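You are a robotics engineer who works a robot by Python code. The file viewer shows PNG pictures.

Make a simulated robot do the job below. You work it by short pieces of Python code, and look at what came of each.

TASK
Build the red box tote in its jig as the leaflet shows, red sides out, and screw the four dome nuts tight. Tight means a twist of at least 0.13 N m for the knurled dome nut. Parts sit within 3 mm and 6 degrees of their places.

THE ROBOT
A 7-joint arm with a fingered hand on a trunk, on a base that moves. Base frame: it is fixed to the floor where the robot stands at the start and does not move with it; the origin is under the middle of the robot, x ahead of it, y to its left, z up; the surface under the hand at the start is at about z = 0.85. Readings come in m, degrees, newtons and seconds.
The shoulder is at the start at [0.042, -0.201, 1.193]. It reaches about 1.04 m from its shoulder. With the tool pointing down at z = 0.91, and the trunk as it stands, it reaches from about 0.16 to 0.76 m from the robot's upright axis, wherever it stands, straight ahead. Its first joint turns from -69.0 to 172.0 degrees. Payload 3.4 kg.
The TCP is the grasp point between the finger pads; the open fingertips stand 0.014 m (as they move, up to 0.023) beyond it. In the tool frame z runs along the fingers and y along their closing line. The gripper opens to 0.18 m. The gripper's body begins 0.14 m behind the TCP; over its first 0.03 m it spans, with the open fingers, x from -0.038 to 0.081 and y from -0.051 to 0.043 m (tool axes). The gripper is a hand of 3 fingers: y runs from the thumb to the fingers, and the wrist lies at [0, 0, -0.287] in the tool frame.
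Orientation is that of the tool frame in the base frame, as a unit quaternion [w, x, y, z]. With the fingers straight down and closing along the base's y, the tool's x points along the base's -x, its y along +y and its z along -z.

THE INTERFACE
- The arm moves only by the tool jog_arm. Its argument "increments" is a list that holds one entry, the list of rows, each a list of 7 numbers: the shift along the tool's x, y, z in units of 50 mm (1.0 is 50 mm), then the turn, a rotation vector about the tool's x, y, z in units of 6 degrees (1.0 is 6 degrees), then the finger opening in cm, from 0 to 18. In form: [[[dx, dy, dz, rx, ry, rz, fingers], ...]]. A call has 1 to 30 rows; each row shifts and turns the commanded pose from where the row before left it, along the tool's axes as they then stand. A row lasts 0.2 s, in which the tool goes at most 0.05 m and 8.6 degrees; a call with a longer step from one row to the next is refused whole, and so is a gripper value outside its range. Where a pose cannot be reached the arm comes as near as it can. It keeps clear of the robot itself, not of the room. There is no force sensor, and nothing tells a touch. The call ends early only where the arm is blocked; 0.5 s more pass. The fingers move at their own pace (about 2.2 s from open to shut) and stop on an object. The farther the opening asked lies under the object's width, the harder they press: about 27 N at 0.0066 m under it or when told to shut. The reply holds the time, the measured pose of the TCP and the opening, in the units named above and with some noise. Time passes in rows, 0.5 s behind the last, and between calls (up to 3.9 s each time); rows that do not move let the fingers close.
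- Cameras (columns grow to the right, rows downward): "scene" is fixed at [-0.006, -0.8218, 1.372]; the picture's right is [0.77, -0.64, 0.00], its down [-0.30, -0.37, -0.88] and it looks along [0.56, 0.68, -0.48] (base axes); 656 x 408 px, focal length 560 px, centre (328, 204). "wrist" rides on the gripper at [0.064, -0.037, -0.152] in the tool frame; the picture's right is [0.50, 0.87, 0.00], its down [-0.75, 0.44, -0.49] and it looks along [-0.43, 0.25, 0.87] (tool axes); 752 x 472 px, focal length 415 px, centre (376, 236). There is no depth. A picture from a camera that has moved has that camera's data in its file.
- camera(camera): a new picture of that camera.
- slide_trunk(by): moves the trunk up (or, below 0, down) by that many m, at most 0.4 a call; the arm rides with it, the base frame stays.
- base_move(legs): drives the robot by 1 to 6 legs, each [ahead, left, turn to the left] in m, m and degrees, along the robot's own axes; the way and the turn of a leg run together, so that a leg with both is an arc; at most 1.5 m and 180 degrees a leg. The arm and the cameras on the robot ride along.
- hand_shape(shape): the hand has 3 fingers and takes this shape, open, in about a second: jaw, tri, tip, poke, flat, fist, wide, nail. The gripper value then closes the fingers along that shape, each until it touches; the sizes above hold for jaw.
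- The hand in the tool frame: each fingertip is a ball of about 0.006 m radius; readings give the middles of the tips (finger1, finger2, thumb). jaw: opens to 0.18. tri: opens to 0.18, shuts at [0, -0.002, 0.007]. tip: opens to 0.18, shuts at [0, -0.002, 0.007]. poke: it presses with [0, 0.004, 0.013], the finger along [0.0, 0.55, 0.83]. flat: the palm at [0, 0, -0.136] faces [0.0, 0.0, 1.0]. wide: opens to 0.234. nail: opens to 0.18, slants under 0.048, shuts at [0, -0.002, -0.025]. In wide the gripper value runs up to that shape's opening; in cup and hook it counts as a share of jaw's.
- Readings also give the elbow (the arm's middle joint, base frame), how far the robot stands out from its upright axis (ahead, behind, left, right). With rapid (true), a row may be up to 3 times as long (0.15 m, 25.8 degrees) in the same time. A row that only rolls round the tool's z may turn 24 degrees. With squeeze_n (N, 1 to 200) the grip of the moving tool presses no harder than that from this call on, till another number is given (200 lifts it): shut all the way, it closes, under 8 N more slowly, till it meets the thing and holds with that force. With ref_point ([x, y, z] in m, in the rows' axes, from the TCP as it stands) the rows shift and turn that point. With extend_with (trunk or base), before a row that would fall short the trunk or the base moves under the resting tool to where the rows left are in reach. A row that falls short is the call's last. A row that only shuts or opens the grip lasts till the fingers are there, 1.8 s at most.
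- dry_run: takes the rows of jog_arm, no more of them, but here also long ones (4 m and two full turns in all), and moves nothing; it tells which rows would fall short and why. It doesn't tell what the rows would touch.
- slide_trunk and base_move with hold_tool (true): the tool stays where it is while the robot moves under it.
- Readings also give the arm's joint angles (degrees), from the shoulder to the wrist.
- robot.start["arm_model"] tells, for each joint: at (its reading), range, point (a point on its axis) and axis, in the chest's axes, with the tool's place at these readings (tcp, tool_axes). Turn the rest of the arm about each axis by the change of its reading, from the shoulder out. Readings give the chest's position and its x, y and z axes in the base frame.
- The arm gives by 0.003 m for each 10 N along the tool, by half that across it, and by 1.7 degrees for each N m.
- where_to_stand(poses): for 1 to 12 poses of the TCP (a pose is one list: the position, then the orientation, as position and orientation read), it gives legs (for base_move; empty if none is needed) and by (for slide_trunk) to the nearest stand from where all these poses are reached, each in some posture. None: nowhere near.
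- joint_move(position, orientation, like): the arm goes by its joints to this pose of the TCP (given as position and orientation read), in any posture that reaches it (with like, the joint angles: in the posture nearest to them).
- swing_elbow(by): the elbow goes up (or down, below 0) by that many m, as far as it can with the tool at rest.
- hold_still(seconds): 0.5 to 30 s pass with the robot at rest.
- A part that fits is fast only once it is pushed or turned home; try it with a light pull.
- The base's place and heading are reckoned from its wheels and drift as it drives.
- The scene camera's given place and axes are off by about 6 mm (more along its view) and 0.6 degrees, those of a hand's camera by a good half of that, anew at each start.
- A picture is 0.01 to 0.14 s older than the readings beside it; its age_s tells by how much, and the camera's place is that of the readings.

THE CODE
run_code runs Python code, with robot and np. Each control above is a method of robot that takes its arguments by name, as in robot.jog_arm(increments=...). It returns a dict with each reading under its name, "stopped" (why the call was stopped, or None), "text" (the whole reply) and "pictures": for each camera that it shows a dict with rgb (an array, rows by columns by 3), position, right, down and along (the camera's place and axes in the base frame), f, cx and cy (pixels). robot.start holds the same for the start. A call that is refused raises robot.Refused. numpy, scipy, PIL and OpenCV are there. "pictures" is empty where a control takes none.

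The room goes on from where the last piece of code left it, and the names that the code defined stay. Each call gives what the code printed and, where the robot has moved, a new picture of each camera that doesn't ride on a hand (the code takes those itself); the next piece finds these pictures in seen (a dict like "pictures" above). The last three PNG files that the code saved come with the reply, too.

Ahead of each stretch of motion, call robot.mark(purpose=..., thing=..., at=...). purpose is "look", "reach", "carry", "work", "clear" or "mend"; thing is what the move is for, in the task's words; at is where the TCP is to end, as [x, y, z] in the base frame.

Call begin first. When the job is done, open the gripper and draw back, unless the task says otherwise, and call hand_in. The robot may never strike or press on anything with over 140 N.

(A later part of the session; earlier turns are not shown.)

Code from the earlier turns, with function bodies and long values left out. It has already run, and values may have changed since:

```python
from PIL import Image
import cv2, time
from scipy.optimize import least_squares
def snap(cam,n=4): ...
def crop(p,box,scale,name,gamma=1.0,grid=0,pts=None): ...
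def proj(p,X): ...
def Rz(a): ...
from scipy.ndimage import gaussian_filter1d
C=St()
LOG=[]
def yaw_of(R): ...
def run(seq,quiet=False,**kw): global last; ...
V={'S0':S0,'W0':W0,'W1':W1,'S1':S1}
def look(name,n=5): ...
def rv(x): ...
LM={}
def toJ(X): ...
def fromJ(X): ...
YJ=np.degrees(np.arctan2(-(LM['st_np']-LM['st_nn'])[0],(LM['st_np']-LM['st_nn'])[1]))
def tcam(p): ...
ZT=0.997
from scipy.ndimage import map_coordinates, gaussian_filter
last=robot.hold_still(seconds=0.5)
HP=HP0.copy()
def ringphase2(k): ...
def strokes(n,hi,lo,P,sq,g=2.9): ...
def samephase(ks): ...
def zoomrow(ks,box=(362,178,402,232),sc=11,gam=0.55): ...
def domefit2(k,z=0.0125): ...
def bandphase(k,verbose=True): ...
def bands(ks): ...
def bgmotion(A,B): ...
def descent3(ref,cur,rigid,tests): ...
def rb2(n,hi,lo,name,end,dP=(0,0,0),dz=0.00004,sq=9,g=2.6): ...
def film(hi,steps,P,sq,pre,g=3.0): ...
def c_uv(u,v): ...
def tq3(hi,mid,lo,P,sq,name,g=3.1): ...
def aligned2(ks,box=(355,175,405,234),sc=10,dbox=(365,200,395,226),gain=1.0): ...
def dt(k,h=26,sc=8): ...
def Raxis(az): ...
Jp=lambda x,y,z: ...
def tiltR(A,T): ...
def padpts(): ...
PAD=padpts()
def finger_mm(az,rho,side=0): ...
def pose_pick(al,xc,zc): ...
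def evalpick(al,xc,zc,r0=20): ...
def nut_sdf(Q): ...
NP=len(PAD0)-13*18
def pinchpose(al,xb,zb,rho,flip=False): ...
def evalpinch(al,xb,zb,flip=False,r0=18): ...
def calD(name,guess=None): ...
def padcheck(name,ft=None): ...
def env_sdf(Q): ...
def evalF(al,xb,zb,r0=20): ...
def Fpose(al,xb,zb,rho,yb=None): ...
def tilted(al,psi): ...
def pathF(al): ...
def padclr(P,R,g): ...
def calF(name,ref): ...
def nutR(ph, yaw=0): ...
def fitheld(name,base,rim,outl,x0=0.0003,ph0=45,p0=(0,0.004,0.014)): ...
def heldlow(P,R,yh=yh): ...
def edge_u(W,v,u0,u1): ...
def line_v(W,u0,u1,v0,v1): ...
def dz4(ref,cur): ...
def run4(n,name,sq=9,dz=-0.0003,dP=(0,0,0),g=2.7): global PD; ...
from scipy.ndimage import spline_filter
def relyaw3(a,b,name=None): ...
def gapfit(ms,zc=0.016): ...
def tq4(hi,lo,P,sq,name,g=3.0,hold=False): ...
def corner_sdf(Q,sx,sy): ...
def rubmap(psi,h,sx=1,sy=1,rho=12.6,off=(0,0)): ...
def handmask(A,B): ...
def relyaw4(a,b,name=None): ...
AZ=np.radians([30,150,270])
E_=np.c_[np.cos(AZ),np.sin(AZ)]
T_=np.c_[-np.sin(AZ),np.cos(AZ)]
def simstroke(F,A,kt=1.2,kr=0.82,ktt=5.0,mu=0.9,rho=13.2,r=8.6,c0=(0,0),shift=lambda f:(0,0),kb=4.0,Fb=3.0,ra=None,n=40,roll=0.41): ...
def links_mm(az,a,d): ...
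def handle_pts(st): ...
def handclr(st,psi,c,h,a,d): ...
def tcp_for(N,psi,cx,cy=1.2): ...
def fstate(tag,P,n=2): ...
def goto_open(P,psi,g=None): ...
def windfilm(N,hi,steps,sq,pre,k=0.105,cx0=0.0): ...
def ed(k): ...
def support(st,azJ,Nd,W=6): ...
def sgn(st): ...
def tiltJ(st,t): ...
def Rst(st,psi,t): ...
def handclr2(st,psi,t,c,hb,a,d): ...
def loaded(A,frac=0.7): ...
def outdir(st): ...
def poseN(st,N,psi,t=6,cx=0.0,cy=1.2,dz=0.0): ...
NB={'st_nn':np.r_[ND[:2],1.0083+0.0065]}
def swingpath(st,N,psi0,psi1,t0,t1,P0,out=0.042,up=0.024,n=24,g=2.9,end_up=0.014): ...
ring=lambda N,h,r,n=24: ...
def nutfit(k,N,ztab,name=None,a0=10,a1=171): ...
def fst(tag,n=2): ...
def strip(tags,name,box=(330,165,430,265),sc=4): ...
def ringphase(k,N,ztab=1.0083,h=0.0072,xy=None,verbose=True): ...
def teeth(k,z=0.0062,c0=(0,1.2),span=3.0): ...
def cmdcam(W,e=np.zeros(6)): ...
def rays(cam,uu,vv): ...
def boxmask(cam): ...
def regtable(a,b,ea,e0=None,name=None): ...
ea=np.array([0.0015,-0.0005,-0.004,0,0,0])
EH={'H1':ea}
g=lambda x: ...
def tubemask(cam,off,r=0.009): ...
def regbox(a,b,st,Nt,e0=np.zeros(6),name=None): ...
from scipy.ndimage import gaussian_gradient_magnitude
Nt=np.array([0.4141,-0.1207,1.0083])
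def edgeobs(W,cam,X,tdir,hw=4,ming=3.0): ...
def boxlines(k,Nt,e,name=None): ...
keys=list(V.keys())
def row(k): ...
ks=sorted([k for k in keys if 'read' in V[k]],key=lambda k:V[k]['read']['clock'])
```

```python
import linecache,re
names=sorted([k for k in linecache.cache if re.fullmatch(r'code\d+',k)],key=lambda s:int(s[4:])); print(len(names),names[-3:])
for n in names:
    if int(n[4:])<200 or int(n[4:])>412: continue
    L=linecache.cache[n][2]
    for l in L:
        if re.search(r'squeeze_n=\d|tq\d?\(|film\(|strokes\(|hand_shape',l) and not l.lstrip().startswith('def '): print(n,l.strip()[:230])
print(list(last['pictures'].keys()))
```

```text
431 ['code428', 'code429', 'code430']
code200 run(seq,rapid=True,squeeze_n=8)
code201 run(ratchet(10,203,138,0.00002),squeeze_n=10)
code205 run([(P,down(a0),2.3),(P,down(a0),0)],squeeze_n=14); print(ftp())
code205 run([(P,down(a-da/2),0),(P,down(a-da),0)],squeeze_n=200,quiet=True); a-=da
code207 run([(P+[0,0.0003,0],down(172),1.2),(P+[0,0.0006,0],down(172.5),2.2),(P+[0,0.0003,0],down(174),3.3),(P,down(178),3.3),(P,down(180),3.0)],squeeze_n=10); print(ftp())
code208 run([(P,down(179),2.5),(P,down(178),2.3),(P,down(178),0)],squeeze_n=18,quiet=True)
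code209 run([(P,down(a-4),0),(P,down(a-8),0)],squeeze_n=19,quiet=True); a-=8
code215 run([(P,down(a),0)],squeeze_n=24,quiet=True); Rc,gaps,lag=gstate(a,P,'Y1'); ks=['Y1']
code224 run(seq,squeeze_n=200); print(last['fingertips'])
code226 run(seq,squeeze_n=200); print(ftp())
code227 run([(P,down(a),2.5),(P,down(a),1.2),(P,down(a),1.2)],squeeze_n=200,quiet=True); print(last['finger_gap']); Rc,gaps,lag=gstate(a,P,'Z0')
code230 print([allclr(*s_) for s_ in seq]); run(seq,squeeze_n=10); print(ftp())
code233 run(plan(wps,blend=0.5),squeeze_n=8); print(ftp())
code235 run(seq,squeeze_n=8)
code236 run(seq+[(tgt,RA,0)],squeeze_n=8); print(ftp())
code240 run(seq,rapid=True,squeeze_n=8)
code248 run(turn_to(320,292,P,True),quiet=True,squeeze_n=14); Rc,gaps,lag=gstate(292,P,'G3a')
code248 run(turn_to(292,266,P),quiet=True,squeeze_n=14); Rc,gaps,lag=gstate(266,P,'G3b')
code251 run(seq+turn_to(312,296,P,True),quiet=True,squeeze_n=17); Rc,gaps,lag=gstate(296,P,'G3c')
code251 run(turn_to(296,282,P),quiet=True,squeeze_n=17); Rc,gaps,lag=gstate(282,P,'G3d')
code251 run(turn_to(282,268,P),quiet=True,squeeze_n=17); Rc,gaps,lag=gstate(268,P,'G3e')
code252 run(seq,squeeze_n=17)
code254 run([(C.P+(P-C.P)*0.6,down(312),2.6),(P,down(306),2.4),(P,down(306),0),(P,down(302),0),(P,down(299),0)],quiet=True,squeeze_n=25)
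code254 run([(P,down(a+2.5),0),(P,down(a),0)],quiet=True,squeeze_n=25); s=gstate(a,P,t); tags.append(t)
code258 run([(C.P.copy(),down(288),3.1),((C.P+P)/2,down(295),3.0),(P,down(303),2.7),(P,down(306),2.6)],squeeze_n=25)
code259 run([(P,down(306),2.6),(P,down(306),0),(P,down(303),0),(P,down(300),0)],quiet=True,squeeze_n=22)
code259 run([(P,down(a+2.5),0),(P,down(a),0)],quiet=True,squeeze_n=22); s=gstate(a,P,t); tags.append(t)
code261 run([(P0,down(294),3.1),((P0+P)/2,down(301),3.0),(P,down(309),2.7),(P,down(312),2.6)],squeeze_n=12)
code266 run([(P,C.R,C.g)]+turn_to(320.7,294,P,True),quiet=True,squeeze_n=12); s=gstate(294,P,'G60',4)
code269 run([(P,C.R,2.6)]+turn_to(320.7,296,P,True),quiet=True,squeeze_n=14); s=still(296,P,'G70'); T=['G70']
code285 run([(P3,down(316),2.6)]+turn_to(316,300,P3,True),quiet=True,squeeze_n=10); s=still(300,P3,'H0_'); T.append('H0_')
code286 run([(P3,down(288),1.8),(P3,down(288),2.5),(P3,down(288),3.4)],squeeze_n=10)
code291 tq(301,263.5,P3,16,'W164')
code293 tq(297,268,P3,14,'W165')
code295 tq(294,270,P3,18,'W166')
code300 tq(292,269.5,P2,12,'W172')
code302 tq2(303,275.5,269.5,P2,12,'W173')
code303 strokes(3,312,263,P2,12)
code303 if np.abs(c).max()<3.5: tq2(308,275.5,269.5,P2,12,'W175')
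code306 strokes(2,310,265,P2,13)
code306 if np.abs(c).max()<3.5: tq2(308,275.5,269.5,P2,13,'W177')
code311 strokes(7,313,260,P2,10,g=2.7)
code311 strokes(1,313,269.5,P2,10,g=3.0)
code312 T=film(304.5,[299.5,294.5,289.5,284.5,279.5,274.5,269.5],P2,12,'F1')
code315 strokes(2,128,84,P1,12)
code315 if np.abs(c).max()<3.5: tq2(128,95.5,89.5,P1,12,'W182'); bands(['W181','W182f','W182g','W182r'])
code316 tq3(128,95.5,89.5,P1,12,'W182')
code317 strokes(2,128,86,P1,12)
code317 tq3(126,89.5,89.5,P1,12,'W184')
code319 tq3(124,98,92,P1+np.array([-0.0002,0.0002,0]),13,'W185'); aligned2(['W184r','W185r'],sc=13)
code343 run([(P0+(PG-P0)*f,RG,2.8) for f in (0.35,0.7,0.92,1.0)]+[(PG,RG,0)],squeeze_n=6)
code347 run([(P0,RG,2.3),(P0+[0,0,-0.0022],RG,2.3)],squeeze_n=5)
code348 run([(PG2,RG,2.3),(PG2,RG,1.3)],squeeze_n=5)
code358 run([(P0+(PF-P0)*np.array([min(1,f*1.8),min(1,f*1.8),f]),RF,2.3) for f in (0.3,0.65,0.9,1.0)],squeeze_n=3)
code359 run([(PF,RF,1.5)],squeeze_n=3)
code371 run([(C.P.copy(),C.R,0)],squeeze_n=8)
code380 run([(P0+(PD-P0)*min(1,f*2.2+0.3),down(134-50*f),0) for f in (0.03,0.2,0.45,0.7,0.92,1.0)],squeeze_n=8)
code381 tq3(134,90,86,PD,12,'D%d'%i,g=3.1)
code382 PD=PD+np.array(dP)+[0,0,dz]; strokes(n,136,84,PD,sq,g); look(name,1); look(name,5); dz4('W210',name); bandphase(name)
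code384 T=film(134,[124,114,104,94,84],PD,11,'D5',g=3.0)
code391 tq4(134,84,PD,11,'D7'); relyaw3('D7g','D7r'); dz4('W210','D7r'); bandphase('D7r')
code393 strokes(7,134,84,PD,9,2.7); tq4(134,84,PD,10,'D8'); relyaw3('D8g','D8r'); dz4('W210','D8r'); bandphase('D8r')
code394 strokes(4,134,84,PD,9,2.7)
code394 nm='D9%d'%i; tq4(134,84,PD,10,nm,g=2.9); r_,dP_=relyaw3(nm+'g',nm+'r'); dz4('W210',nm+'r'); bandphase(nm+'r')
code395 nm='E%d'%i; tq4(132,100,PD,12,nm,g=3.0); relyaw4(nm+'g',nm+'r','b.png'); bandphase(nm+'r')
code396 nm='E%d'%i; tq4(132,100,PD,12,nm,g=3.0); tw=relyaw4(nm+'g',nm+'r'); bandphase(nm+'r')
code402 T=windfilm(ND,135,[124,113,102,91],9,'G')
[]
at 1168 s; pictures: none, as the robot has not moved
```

```python
for P,R,g_,r in LOG:
    if 470<r['clock']<650 and 1.012<P[2]<1.03 and g_<1.3:
        ft=np.array(r['fingertips'])*1000; a=(ft[:,:2]*E_).sum(1); d=(ft[:,:2]*T_).sum(1)
        print('t%.1f psi %3.0f P %.1f %.1f %.1f g%.1f a %5.1f %5.1f %5.1f d %5.1f %5.1f %5.1f z %4.1f %4.1f %4.1f gap %.1f j7+psi %.1f'%(r['clock'],yaw_of(R)%360,*(P*1000),g_,*a,*d,*ft[:,2],r['finger_gap']*1000,(r['joint angles'][6]+yaw_of(R))%360))
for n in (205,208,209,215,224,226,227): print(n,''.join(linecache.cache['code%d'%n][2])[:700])
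```

```text
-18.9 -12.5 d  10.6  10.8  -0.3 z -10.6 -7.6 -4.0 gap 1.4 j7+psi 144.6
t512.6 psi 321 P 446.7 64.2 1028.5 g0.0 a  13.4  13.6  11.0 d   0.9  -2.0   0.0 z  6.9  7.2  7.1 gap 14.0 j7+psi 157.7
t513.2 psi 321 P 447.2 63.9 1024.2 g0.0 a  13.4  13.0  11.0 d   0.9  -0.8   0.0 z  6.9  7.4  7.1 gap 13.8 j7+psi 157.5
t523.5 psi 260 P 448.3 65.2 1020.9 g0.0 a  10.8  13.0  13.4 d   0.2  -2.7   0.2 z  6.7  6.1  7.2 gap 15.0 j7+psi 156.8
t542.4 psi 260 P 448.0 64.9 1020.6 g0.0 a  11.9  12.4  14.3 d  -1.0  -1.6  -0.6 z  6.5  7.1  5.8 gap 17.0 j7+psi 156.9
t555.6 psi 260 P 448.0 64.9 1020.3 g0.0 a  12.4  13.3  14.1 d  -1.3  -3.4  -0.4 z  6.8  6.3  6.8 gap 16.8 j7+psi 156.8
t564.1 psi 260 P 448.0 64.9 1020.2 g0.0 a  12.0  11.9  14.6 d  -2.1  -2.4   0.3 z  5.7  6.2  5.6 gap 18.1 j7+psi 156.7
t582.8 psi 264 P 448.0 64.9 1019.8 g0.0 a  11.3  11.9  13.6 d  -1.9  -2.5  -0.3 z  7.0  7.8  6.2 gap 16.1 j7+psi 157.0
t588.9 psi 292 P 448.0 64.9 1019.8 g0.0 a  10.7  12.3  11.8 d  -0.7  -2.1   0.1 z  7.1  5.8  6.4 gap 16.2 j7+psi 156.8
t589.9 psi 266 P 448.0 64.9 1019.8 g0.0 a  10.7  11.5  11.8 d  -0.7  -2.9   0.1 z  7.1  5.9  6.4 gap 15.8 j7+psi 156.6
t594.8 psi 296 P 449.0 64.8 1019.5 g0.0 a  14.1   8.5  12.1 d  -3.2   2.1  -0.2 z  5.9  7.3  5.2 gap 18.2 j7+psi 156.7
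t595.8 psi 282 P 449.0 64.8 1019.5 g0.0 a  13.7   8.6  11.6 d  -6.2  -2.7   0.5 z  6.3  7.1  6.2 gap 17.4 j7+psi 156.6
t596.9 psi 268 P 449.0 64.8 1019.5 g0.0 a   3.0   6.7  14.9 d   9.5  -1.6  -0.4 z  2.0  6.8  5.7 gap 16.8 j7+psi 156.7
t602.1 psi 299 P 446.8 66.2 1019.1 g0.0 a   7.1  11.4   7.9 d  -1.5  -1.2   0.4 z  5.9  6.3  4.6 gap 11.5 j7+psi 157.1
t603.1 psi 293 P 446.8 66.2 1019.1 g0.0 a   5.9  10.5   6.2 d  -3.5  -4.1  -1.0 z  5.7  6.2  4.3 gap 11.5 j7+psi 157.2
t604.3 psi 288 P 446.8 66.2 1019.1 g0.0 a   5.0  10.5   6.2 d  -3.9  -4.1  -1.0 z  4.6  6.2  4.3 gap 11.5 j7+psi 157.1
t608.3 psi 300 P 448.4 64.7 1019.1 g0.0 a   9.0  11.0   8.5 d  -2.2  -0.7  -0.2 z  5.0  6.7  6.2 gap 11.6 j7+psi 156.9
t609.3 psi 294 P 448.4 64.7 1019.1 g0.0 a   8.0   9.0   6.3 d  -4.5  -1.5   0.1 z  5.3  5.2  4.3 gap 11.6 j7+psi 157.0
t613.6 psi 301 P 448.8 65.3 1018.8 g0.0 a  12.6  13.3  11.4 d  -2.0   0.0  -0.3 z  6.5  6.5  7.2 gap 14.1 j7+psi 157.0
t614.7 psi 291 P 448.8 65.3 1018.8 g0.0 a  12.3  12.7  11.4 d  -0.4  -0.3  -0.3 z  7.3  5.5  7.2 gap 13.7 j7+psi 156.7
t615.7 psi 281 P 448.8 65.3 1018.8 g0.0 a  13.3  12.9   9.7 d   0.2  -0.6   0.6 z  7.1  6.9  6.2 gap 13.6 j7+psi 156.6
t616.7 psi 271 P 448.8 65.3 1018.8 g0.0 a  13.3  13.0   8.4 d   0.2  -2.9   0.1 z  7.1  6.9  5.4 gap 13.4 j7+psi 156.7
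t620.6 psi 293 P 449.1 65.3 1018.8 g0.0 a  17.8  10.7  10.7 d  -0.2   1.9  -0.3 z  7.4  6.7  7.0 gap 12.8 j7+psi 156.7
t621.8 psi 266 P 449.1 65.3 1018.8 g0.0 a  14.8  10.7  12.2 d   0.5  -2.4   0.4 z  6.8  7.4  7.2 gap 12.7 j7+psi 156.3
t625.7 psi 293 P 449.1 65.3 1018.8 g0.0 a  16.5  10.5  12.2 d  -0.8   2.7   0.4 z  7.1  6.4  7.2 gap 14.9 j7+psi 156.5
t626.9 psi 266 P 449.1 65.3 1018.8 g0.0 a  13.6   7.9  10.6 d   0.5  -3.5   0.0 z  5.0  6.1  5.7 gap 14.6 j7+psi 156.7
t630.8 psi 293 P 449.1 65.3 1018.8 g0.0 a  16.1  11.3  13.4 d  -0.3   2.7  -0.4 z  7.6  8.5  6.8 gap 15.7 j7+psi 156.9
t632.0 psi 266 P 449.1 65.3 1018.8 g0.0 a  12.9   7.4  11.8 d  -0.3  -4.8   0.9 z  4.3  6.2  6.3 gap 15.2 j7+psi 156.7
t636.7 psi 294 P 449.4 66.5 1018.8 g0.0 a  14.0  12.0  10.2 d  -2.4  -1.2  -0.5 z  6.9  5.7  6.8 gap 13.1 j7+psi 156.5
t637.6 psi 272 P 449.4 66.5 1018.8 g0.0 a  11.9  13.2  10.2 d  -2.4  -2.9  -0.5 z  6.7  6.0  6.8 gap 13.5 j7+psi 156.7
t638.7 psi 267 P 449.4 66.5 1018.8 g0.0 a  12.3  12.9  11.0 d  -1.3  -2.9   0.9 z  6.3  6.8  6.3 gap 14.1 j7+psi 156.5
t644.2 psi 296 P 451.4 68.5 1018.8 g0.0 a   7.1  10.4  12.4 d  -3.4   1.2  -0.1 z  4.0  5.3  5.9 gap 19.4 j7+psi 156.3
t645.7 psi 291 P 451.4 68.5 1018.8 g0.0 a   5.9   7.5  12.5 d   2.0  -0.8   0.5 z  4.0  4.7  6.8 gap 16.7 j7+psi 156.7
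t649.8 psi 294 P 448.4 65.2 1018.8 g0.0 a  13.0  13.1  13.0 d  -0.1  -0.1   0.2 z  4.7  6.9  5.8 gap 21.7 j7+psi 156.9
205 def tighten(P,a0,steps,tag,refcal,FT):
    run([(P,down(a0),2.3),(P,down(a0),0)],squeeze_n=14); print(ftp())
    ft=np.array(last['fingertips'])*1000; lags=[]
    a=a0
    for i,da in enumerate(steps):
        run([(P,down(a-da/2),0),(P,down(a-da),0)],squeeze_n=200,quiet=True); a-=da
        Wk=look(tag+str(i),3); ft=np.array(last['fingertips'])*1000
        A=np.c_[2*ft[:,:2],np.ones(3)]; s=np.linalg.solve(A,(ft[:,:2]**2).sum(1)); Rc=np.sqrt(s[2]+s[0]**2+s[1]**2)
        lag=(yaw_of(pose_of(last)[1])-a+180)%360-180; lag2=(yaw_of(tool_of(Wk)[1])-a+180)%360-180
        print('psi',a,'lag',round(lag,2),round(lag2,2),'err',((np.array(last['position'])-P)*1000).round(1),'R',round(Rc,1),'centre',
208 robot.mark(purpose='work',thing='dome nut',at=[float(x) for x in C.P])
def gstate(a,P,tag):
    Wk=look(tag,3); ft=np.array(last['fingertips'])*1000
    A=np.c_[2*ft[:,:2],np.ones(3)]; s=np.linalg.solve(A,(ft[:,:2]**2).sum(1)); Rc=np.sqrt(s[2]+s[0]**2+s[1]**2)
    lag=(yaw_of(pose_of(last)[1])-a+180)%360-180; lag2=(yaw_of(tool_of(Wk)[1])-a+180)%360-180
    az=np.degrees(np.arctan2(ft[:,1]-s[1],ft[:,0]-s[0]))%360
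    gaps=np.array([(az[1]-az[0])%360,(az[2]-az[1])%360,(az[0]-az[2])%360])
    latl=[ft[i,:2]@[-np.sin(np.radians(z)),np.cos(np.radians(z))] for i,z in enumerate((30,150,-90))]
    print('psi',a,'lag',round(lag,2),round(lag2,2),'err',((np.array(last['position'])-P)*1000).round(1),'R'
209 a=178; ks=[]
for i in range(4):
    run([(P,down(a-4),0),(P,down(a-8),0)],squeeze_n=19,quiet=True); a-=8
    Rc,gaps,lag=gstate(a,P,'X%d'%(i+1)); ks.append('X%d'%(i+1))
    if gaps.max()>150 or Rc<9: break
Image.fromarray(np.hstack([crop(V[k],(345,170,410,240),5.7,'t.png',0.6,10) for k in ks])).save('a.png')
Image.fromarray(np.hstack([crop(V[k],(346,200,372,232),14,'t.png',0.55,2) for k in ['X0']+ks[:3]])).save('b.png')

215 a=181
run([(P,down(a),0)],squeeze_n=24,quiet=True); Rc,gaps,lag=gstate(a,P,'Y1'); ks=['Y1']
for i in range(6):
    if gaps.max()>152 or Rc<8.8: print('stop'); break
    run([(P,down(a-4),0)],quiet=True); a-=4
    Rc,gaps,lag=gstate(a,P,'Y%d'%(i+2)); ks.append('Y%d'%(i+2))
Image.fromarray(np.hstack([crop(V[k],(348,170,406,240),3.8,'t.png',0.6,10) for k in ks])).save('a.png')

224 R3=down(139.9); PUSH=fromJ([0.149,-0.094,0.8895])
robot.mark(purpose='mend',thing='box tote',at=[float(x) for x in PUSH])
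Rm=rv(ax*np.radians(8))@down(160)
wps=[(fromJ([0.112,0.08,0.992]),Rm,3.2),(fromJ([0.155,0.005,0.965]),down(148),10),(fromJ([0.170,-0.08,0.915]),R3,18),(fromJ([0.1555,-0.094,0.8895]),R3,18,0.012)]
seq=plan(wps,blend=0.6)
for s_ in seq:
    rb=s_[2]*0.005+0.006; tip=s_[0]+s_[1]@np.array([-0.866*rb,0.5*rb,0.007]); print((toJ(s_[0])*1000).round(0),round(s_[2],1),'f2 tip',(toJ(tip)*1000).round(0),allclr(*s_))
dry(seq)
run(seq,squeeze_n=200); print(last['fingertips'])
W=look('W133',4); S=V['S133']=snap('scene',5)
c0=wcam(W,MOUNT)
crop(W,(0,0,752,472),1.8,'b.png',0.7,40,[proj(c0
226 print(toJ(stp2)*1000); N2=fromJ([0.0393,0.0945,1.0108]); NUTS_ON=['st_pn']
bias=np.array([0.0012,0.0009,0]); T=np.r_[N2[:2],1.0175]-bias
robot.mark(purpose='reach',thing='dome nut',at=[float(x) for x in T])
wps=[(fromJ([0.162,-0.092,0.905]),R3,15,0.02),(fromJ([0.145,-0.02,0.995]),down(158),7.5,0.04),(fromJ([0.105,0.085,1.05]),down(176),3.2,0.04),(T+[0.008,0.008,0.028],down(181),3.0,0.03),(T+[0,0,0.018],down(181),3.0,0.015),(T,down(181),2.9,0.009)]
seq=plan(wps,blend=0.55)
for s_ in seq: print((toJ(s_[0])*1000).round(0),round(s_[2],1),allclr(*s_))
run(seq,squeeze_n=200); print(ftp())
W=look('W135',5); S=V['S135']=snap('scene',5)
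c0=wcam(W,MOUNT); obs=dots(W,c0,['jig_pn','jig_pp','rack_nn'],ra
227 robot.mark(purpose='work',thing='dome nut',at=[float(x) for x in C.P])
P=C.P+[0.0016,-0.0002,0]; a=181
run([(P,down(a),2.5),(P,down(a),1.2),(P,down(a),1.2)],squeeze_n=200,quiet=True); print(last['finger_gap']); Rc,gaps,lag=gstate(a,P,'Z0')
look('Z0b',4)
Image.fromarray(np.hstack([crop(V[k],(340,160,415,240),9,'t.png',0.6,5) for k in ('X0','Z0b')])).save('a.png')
at 1168 s; pictures: none, as the robot has not moved
```

```python
sel=[k for k in ks if 594<V[k]['read']['clock']<610]; print([(k,V[k]['read']['clock'],V[k]['read']['finger_gap']) for k in sel])
ims=[]
for t in sel[:9]:
    a=crop(V[t],(310,140,450,275),3.6,'tmp.png',gamma=0.7); tc=tcam(V[t]); ft=np.array(V[t]['read']['fingertips']); U=(proj(tc,ft)-[310,140])*3.6
    for u,f_ in zip(U,ft):
        r=0.006*tc['f']/((f_-tc['position'])@tc['along'])*3.6; cv2.circle(a,(int(u[0]),int(u[1])),int(r),(255,0,255),1)
    cv2.putText(a,t,(4,16),0,0.55,(255,255,255),1); ims.append(a)
while len(ims)%3: ims.append(ims[0]*0)
Image.fromarray(np.vstack([np.hstack(ims[i:i+3]) for i in range(0,len(ims),3)])).save('a.png')
ims=[]
for t in ['H1','H2','H3','H4','H5','H6']:
    a=crop(V[t],(310,140,450,275),3.6,'tmp.png',gamma=0.7); tc=tcam(V[t]); ft=np.array(V[t]['read']['fingertips']); U=(proj(tc,ft)-[310,140])*3.6
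    for u,f_ in zip(U,ft):
        r=0.006*tc['f']/((f_-tc['position'])@tc['along'])*3.6; cv2.circle(a,(int(u[0]),int(u[1])),int(r),(255,0,255),1)
    cv2.putText(a,t,(4,16),0,0.55,(255,255,255),1); ims.append(a)
Image.fromarray(np.vstack([np.hstack(ims[i:i+3]) for i in range(0,len(ims),3)])).save('b.png')
```

```text
[('G3c', 594.8, 0.0182), ('G3d', 595.8, 0.0174), ('G3e', 596.9, 0.0168), ('W154', 599.6, 0.028), ('G3f', 602.1, 0.0115), ('G3g', 603.1, 0.0115), ('G3h', 604.3, 0.0115), ('W155', 606.5, 0.0258), ('G3i', 608.3, 0.0116), ('G3j', 609.3, 0.0116)]
at 1168 s; pictures: a.png, tmp.png, b.png
```

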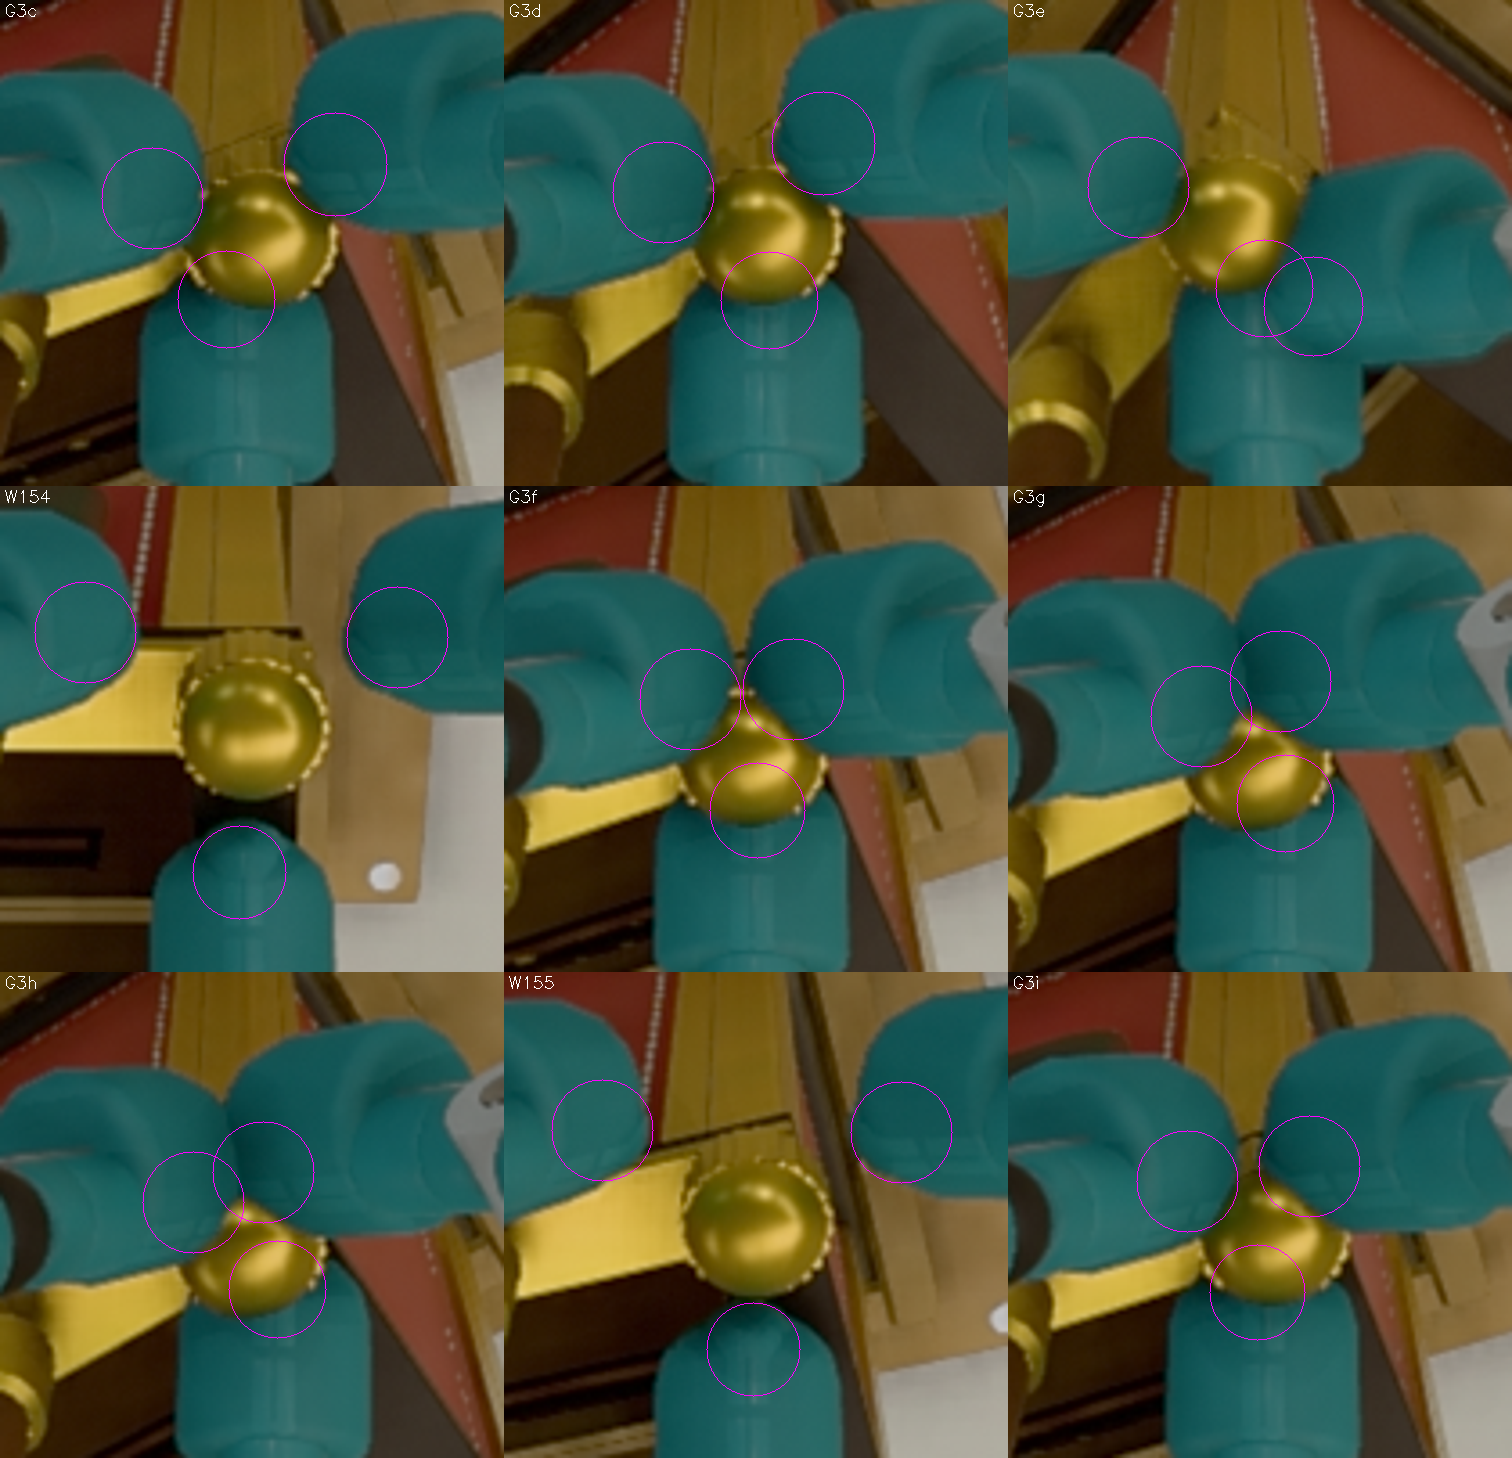

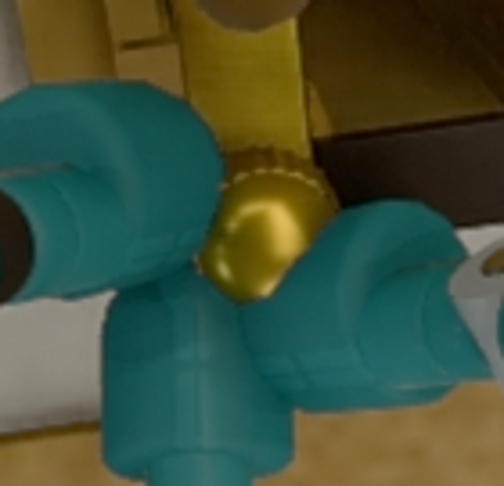

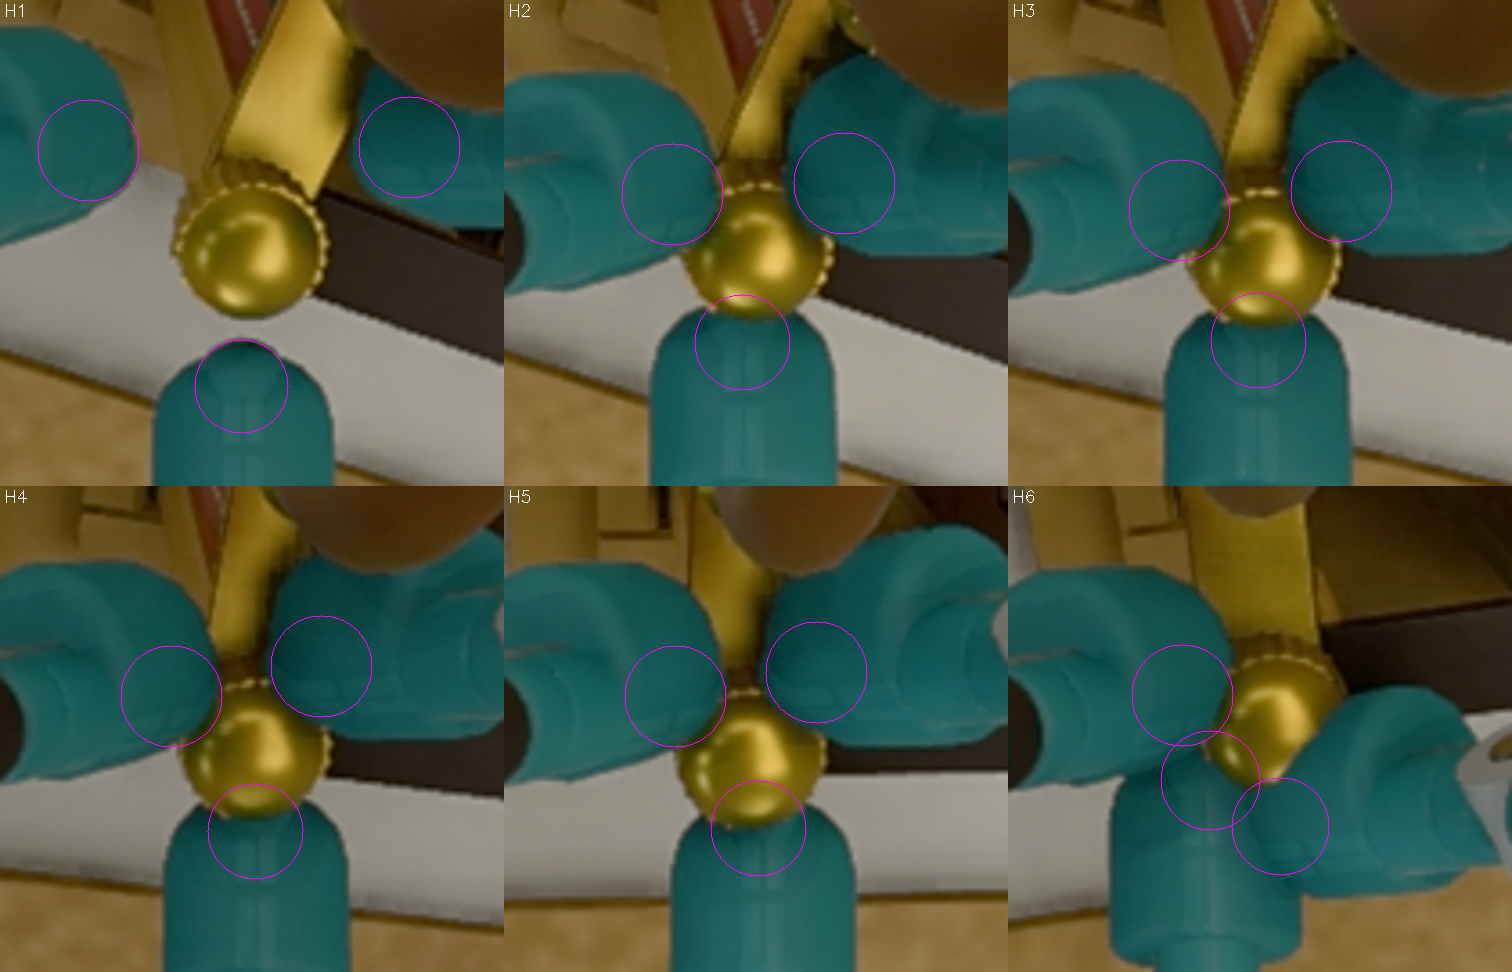

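```python
print(PAD.shape,NP)
for z0 in range(-20,10,2):
    m=(PAD[:,2]>=z0)&(PAD[:,2]<z0+2); p=m.copy(); p[NP:]=False; b=m.copy(); b[:NP]=False
    print('z %d..%d'%(z0,z0+2),'pad r',(PAD[p,0].min().round(1),PAD[p,0].max().round(1),np.abs(PAD[p,1]).max().round(1)) if p.any() else None,'ball',PAD[b,0].min().round(1) if b.any() else None)
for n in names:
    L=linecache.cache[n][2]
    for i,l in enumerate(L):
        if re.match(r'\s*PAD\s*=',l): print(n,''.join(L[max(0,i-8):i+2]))
S_=snap('scene',8); crop(S_,(205,125,285,185),14,'sc.png',gamma=0.75)
```

```text
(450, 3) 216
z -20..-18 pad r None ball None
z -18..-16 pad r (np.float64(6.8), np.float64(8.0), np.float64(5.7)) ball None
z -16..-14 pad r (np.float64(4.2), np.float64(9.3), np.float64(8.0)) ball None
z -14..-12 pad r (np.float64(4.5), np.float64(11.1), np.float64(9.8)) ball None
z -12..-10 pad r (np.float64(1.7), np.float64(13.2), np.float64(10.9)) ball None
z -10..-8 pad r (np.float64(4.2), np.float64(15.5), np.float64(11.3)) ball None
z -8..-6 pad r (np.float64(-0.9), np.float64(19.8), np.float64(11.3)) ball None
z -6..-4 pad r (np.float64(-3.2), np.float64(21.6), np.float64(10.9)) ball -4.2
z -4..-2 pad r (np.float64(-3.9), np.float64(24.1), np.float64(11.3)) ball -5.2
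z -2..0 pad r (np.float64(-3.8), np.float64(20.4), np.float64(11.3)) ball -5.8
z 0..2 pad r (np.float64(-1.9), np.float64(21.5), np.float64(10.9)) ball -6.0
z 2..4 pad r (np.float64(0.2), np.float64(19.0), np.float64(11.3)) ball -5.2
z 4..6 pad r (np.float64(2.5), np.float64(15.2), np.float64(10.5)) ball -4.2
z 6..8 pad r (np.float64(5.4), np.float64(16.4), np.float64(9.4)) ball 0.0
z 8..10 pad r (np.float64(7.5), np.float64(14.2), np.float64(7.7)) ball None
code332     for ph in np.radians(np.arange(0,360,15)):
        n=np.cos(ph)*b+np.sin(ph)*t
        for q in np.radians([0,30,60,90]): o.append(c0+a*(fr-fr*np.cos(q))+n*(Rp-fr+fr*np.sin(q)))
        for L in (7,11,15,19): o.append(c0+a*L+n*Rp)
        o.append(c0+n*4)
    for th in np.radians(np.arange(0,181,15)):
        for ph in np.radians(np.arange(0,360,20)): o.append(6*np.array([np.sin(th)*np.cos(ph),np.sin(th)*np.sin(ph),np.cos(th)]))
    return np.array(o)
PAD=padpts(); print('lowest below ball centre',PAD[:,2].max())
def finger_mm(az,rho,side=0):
at 1168 s; pictures: sc.png
```

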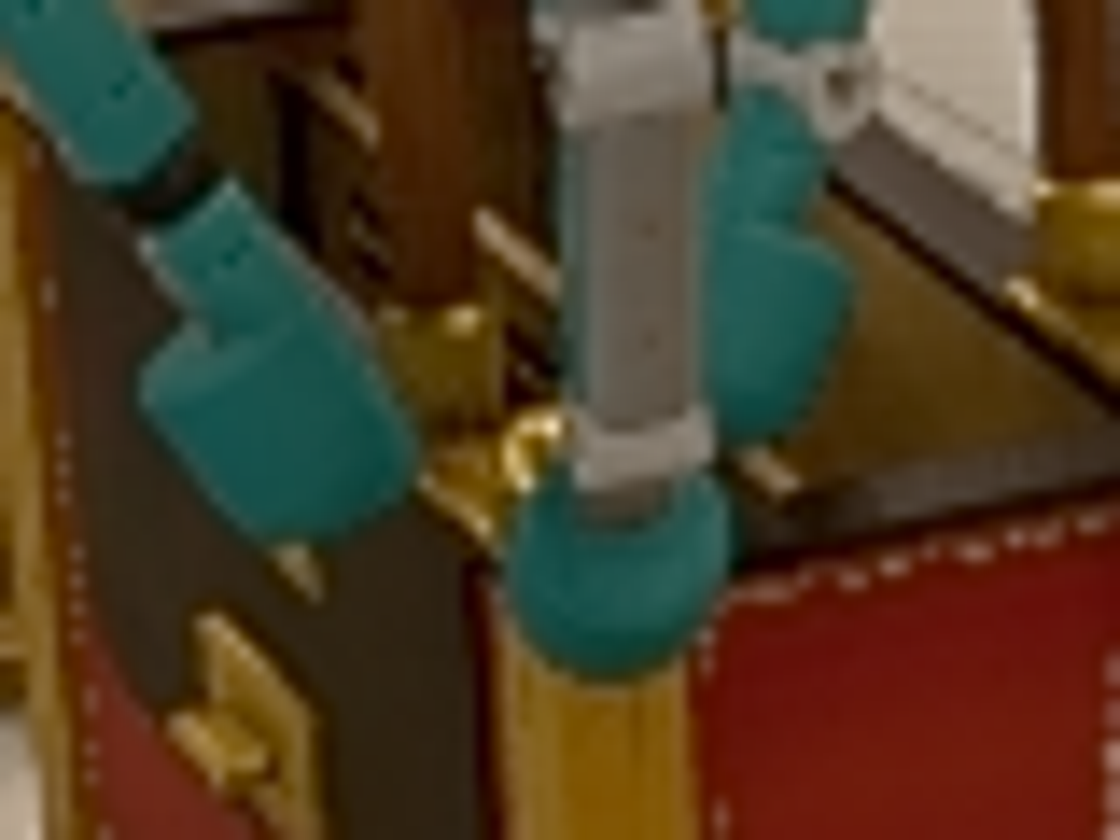

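```python
st='st_nn'; N=np.array([0.4150,-0.1214,1.0083+0.0085]); NB[st]=N
def backrows(st,N,psi,g=2.7,over=2.0,t=6,cx=0.0,cy=1.2,dz=0.0):
    a0=yaw_of(C.R); a0=psi+((a0-psi+180)%360-180); Pe,Re=poseN(st,N,psi+over,t,cx,cy,dz); m=max(1,int(np.ceil(abs(psi+over-a0)/14))); seq=[]
    for k in range(1,m+1):
        f=k/m; f=0.5*f+0.5*(0.5-0.5*np.cos(np.pi*f)); seq.append((C.P+(Pe-C.P)*f,Rst(st,a0+(psi+over-a0)*f,t),g))
    if over: seq.append((poseN(st,N,psi,t,cx,cy,dz)[0],Rst(st,psi,t),g))
    return seq
def series(pre,n):
    for i in range(n): look(pre+str(i),1)
    return [pre+str(i) for i in range(n)]
def ftxt(r=None):
    r=last if r is None else r; ft=np.array(r['fingertips'])*1000
    return 't%.1f a %s d %s z %s gap %.1f'%(r['clock'],(ft[:,:2]*E_).sum(1).round(1),(ft[:,:2]*T_).sum(1).round(1),ft[:,2].round(1),r['finger_gap']*1000)
P,R=poseN(st,N,254,6)
robot.mark(purpose='work',thing='dome nut (near right corner)',at=[float(x) for x in P])
run(backrows(st,N,254,g=2.9),quiet=True,rapid=True); look('I0',4); print(ftxt()); b0=teeth('I0',z=0.0082); nutfit('I0',N,1.0083)
run([(P,R,0),(P,Rst(st,238,6),0),(P,Rst(st,218,6),0)],quiet=True,rapid=True,squeeze_n=12); TS=series('Ig',6); print(ftxt())
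run([(P,C.R,2.9)],quiet=True); print(ftxt()); look('Ir',1); look('Ir',4); b1=teeth('Ir',z=0.0082)
for k in TS: relyaw4(k,'Ir')
ims=[crop(V[t],(335,170,425,250),5.5,'tmp.png',gamma=0.7) for t in ['I0','Ig0','Ig1','Ig3','Ig5','Ir']]
Image.fromarray(np.vstack([np.hstack(ims[:3]),np.hstack(ims[3:])])).save('s.png')
```

```text
t1169.5 a [20.4 20.  21.5] d [ 1.4 -0.7 -0.1] z [7.8 6.7 8.3] gap 27.3
I0 psi 254 c [-1.5  1.5] world phase 4.8 score 25.29 amp 8.71 vis 1.00 | alt [10.7  -2.25  2.1  10.25]
I0 xy [ 0.4146 -0.1213] shift mm [-0.43  0.11] tool [-0.18  0.63  8.96] dr 1.08 n 33 mad 0.30
t1171.4 a [ 9.4 12.5  9.6] d [-3.7 -4.8 -0.3] z [6.3 6.2 5.9] gap 13.0
t1172.6 a [21.3 21.4 21.1] d [-0.1 -0.2 -0.4] z [6.8 7.  7.2] gap 32.0
Ir psi 218 c [-0.9  2.7] world phase 8.2 score 9.66 amp 3.72 vis 1.00 | alt [ 5.29  2.1  -1.05 13.77]
Ig0 Ir 7000 839 dP [-0.19 -0.68 -1.78] drot [-0.025 -0.019 -0.148] mad 0.39 -> raw 0.09, corrected 0.06 Nm
Ig1 Ir 7000 965 dP [-0.18 -0.67 -1.79] drot [-0.029 -0.019 -0.151] mad 0.42 -> raw 0.09, corrected 0.06 Nm
Ig2 Ir 7000 1039 dP [-0.2  -0.68 -1.78] drot [-0.026 -0.019 -0.15 ] mad 0.37 -> raw 0.09, corrected 0.06 Nm
Ig3 Ir 7000 1009 dP [-0.19 -0.68 -1.8 ] drot [-0.028 -0.019 -0.151] mad 0.4 -> raw 0.09, corrected 0.06 Nm
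Ig4 Ir 7000 817 dP [-0.2  -0.67 -1.78] drot [-0.028 -0.02  -0.15 ] mad 0.43 -> raw 0.09, corrected 0.06 Nm
Ig5 Ir 7000 842 dP [-0.19 -0.67 -1.79] drot [-0.029 -0.02  -0.151] mad 0.44 -> raw 0.09, corrected 0.06 Nm
at 1173 s; pictures: scene, tmp.png, s.png
```

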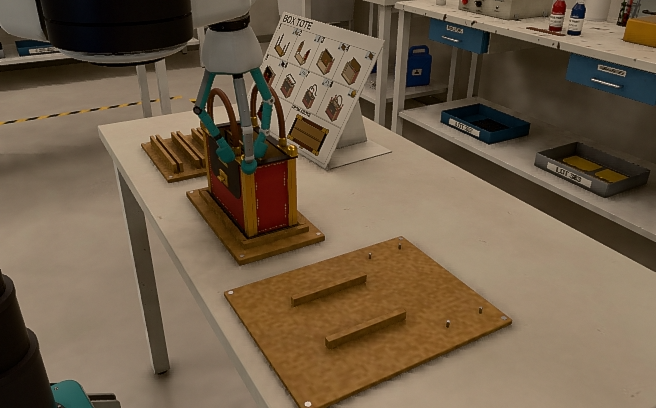

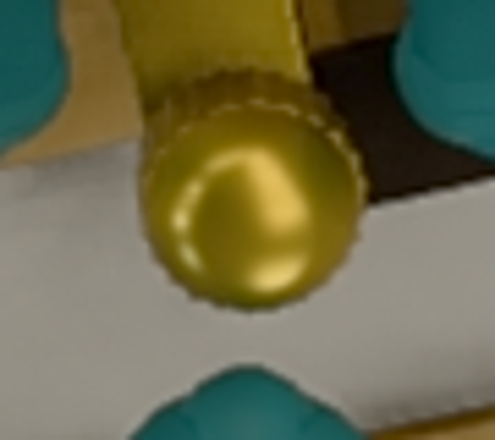

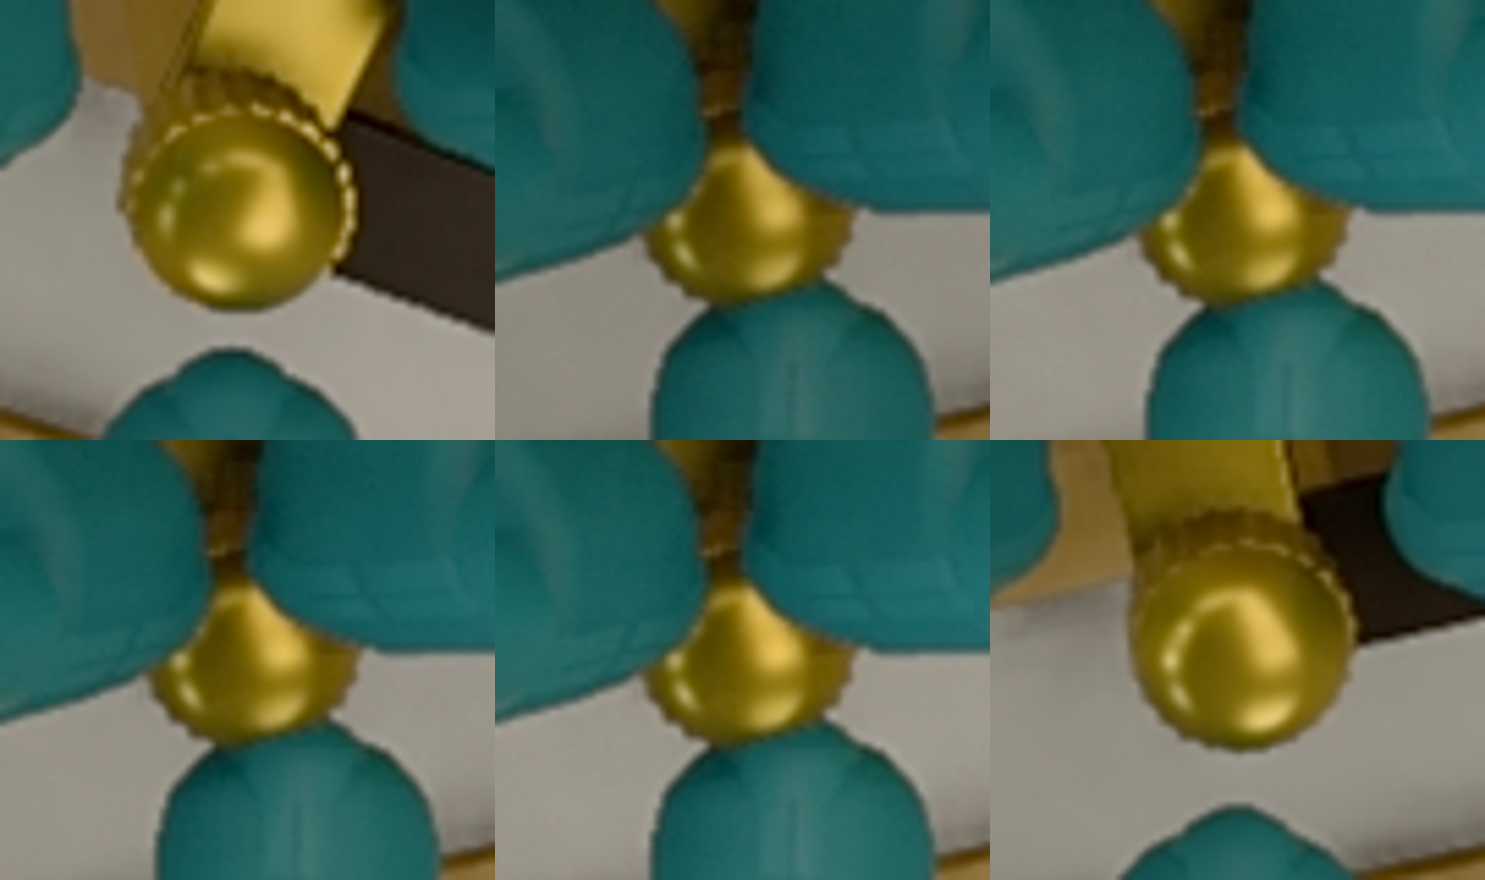

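```python
N=np.array([0.4148,-0.1213,1.0083+0.0073]); NB[st]=N
for A,cx in ((0,0),(24,2),(48,4)):
    lag=np.radians(0.59*A*0.85); c=np.array([cx,1.2]); Pn_=c+12.3*np.c_[np.cos(AZ-lag),np.sin(AZ-lag)]; Pn_[2]=[0,1.2-np.sqrt(12.3**2-cx**2)]; d=(Pn_*T_).sum(1)
    print(A,handclr2(st,255-A,6,c,7.3,(Pn_*E_).sum(1),d),d.round(1))
print('rel',handclr2(st,207,6,np.array([4,1.2]),7.3,(21.5,21.5,21.5),(0,0,0)),handclr2(st,207,6,np.array([4,1.2]),7.3,(17,14,15),(-3,-3,0)))
```

```text
0 ('bars', array([0.9, 6.3, 7.1]), 'handle', np.float64(3.6), 'ball h', array([8.6, 6.9, 6.5])) [ 1. -1.  0.]
24 ('bars', array([3.3, 6.8, 4.6]), 'handle', np.float64(10.6), 'ball h', array([8.6, 6.6, 6.7])) [-2.5 -4.6  0. ]
48 ('bars', array([1.6, 4.9, 1.1]), 'handle', np.float64(9.0), 'ball h', array([8.5, 6.4, 7.1])) [-6.  -8.1  0. ]
rel ('bars', array([ 1.7, 14. ,  6.1]), 'handle', np.float64(7.8), 'ball h', array([8.7, 4.8, 7.2])) ('bars', array([1.5, 8.3, 3. ]), 'handle', np.float64(8.5), 'ball h', array([8.5, 5.7, 7.1]))
at 1173 s; pictures: none, as the robot has not moved
```

```python
def rollstroke(st,N,hi,A,sh,sq,name,t=6,cx0=0.0,cy=1.2,fr=(0.42,0.9,1.0),press=0.0,g=2.9,hold=0):
    run(backrows(st,N,hi,g=g,t=t,cx=cx0,cy=cy),quiet=True,rapid=True); look(name+'0',4); b0=teeth(name+'0',z=0.007+N[2]-ZT[st]-0.0074,c0=(cx0-1,cy+0.6),span=2.4)
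    seq=[poseN(st,N,hi,t,cx0,cy)+(0,)]+[poseN(st,N,hi-A*f,t,cx0+sh*f,cy,dz=-press*min(1,2.5*f))+(0,) for f in fr]
    run(seq,quiet=True,rapid=True,squeeze_n=sq); look(name+'g',2); print(ftxt())
    if hold:
        r=robot.hold_still(seconds=hold); last.update(r); look(name+'h',2); print(ftxt(r))
    run([(C.P+[0,0,press/1000],C.R,g)],quiet=True); look(name+'r',4); print(ftxt())
    if not press:
        relyaw4(name+'g',name+'r')
        if hold: relyaw4(name+'h',name+'r')
    b1=teeth(name+'r',z=0.007+N[2]-ZT[st]-0.0074,c0=(cx0+sh-1,cy+0.6),span=3)
    ims=[crop(V[name+k],(325,155,435,255),4.5,'tmp.png',gamma=0.7) for k in ('0','g','r')]
    Image.fromarray(np.hstack(ims)).save('s.png')
ZT={'st_nn':1.0083}
rollstroke(st,N,255,46,4.0,13,'J',fr=(0.48,1.0))
```

```text
J0 psi 255 c [-1.45  1.95] world phase 5.6 score 25.02 amp 10.95 vis 1.00 | alt [13.66 -2.2   2.55 10.43]
t1176.6 a [2.6 2.5 3.5] d [-2.5  5.5 -0.4] z [4.9 3.5 4.1] gap 9.1
t1177.8 a [17.6 21.3 20.5] d [-5.3 -0.5 -0.3] z [5.  6.6 6.2] gap 29.4
Jg Jr 7000 1333 dP [-1.85  0.78  4.61] drot [ 0.099 -0.422 -0.047] mad 0.44 -> raw 0.03, corrected 0.06 Nm
Jr psi 209 c [6.  3.9] world phase 2.9 score 1.84 amp 0.98 vis 0.78 | alt [ 1.71  1.65  3.45 14.82]
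at 1178 s; pictures: scene, tmp.png, s.png
```

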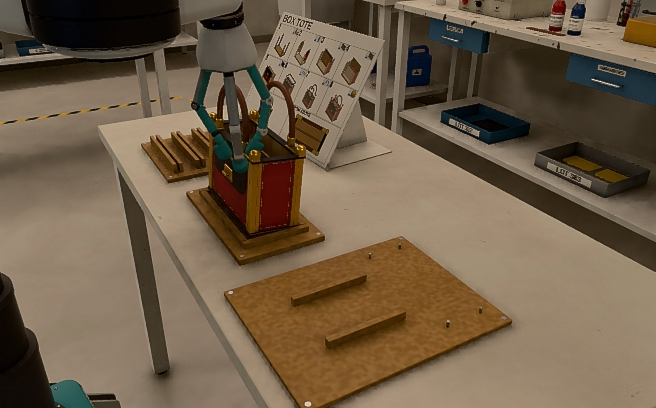

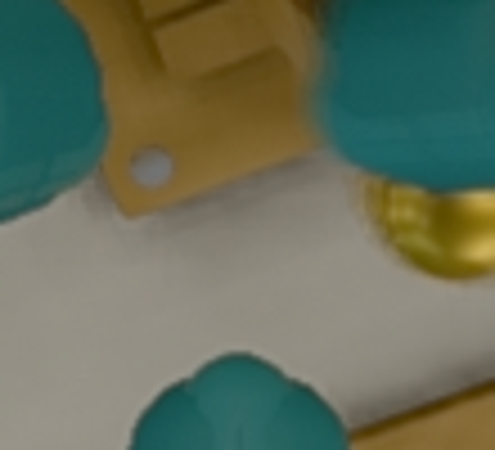

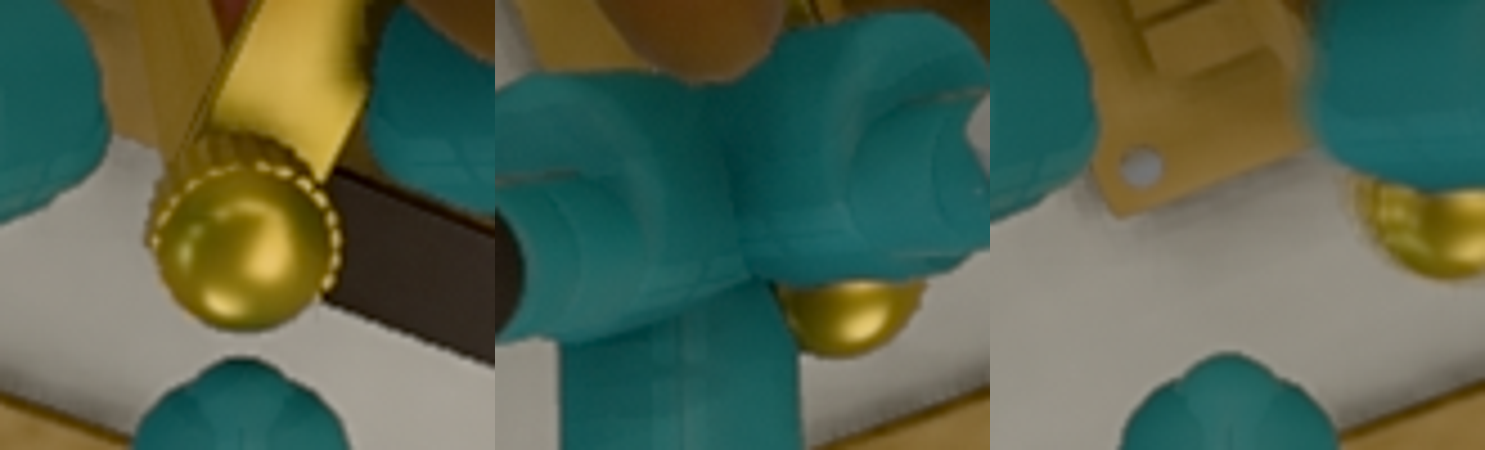

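```python
look('J1',4); S_=V['S_J1']=snap('scene',6)
Image.fromarray(g(V['J1']['rgb']) if callable(g) else (np.clip(V['J1']['rgb']/255,0,1)**0.7*255).astype(np.uint8)).resize((1504,944),Image.BICUBIC).save('a.png')
crop(S_,(170,70,350,280),5,'sc.png',gamma=0.75); print(ftxt(),last['position'],C.P)
```

```text
t1177.8 a [17.6 21.3 20.5] d [-5.3 -0.5 -0.3] z [5.  6.6 6.2] gap 29.4 [0.4096, -0.1189, 1.0258] [ 0.4101 -0.1226  1.0222]
at 1179 s; pictures: a.png, sc.png
```

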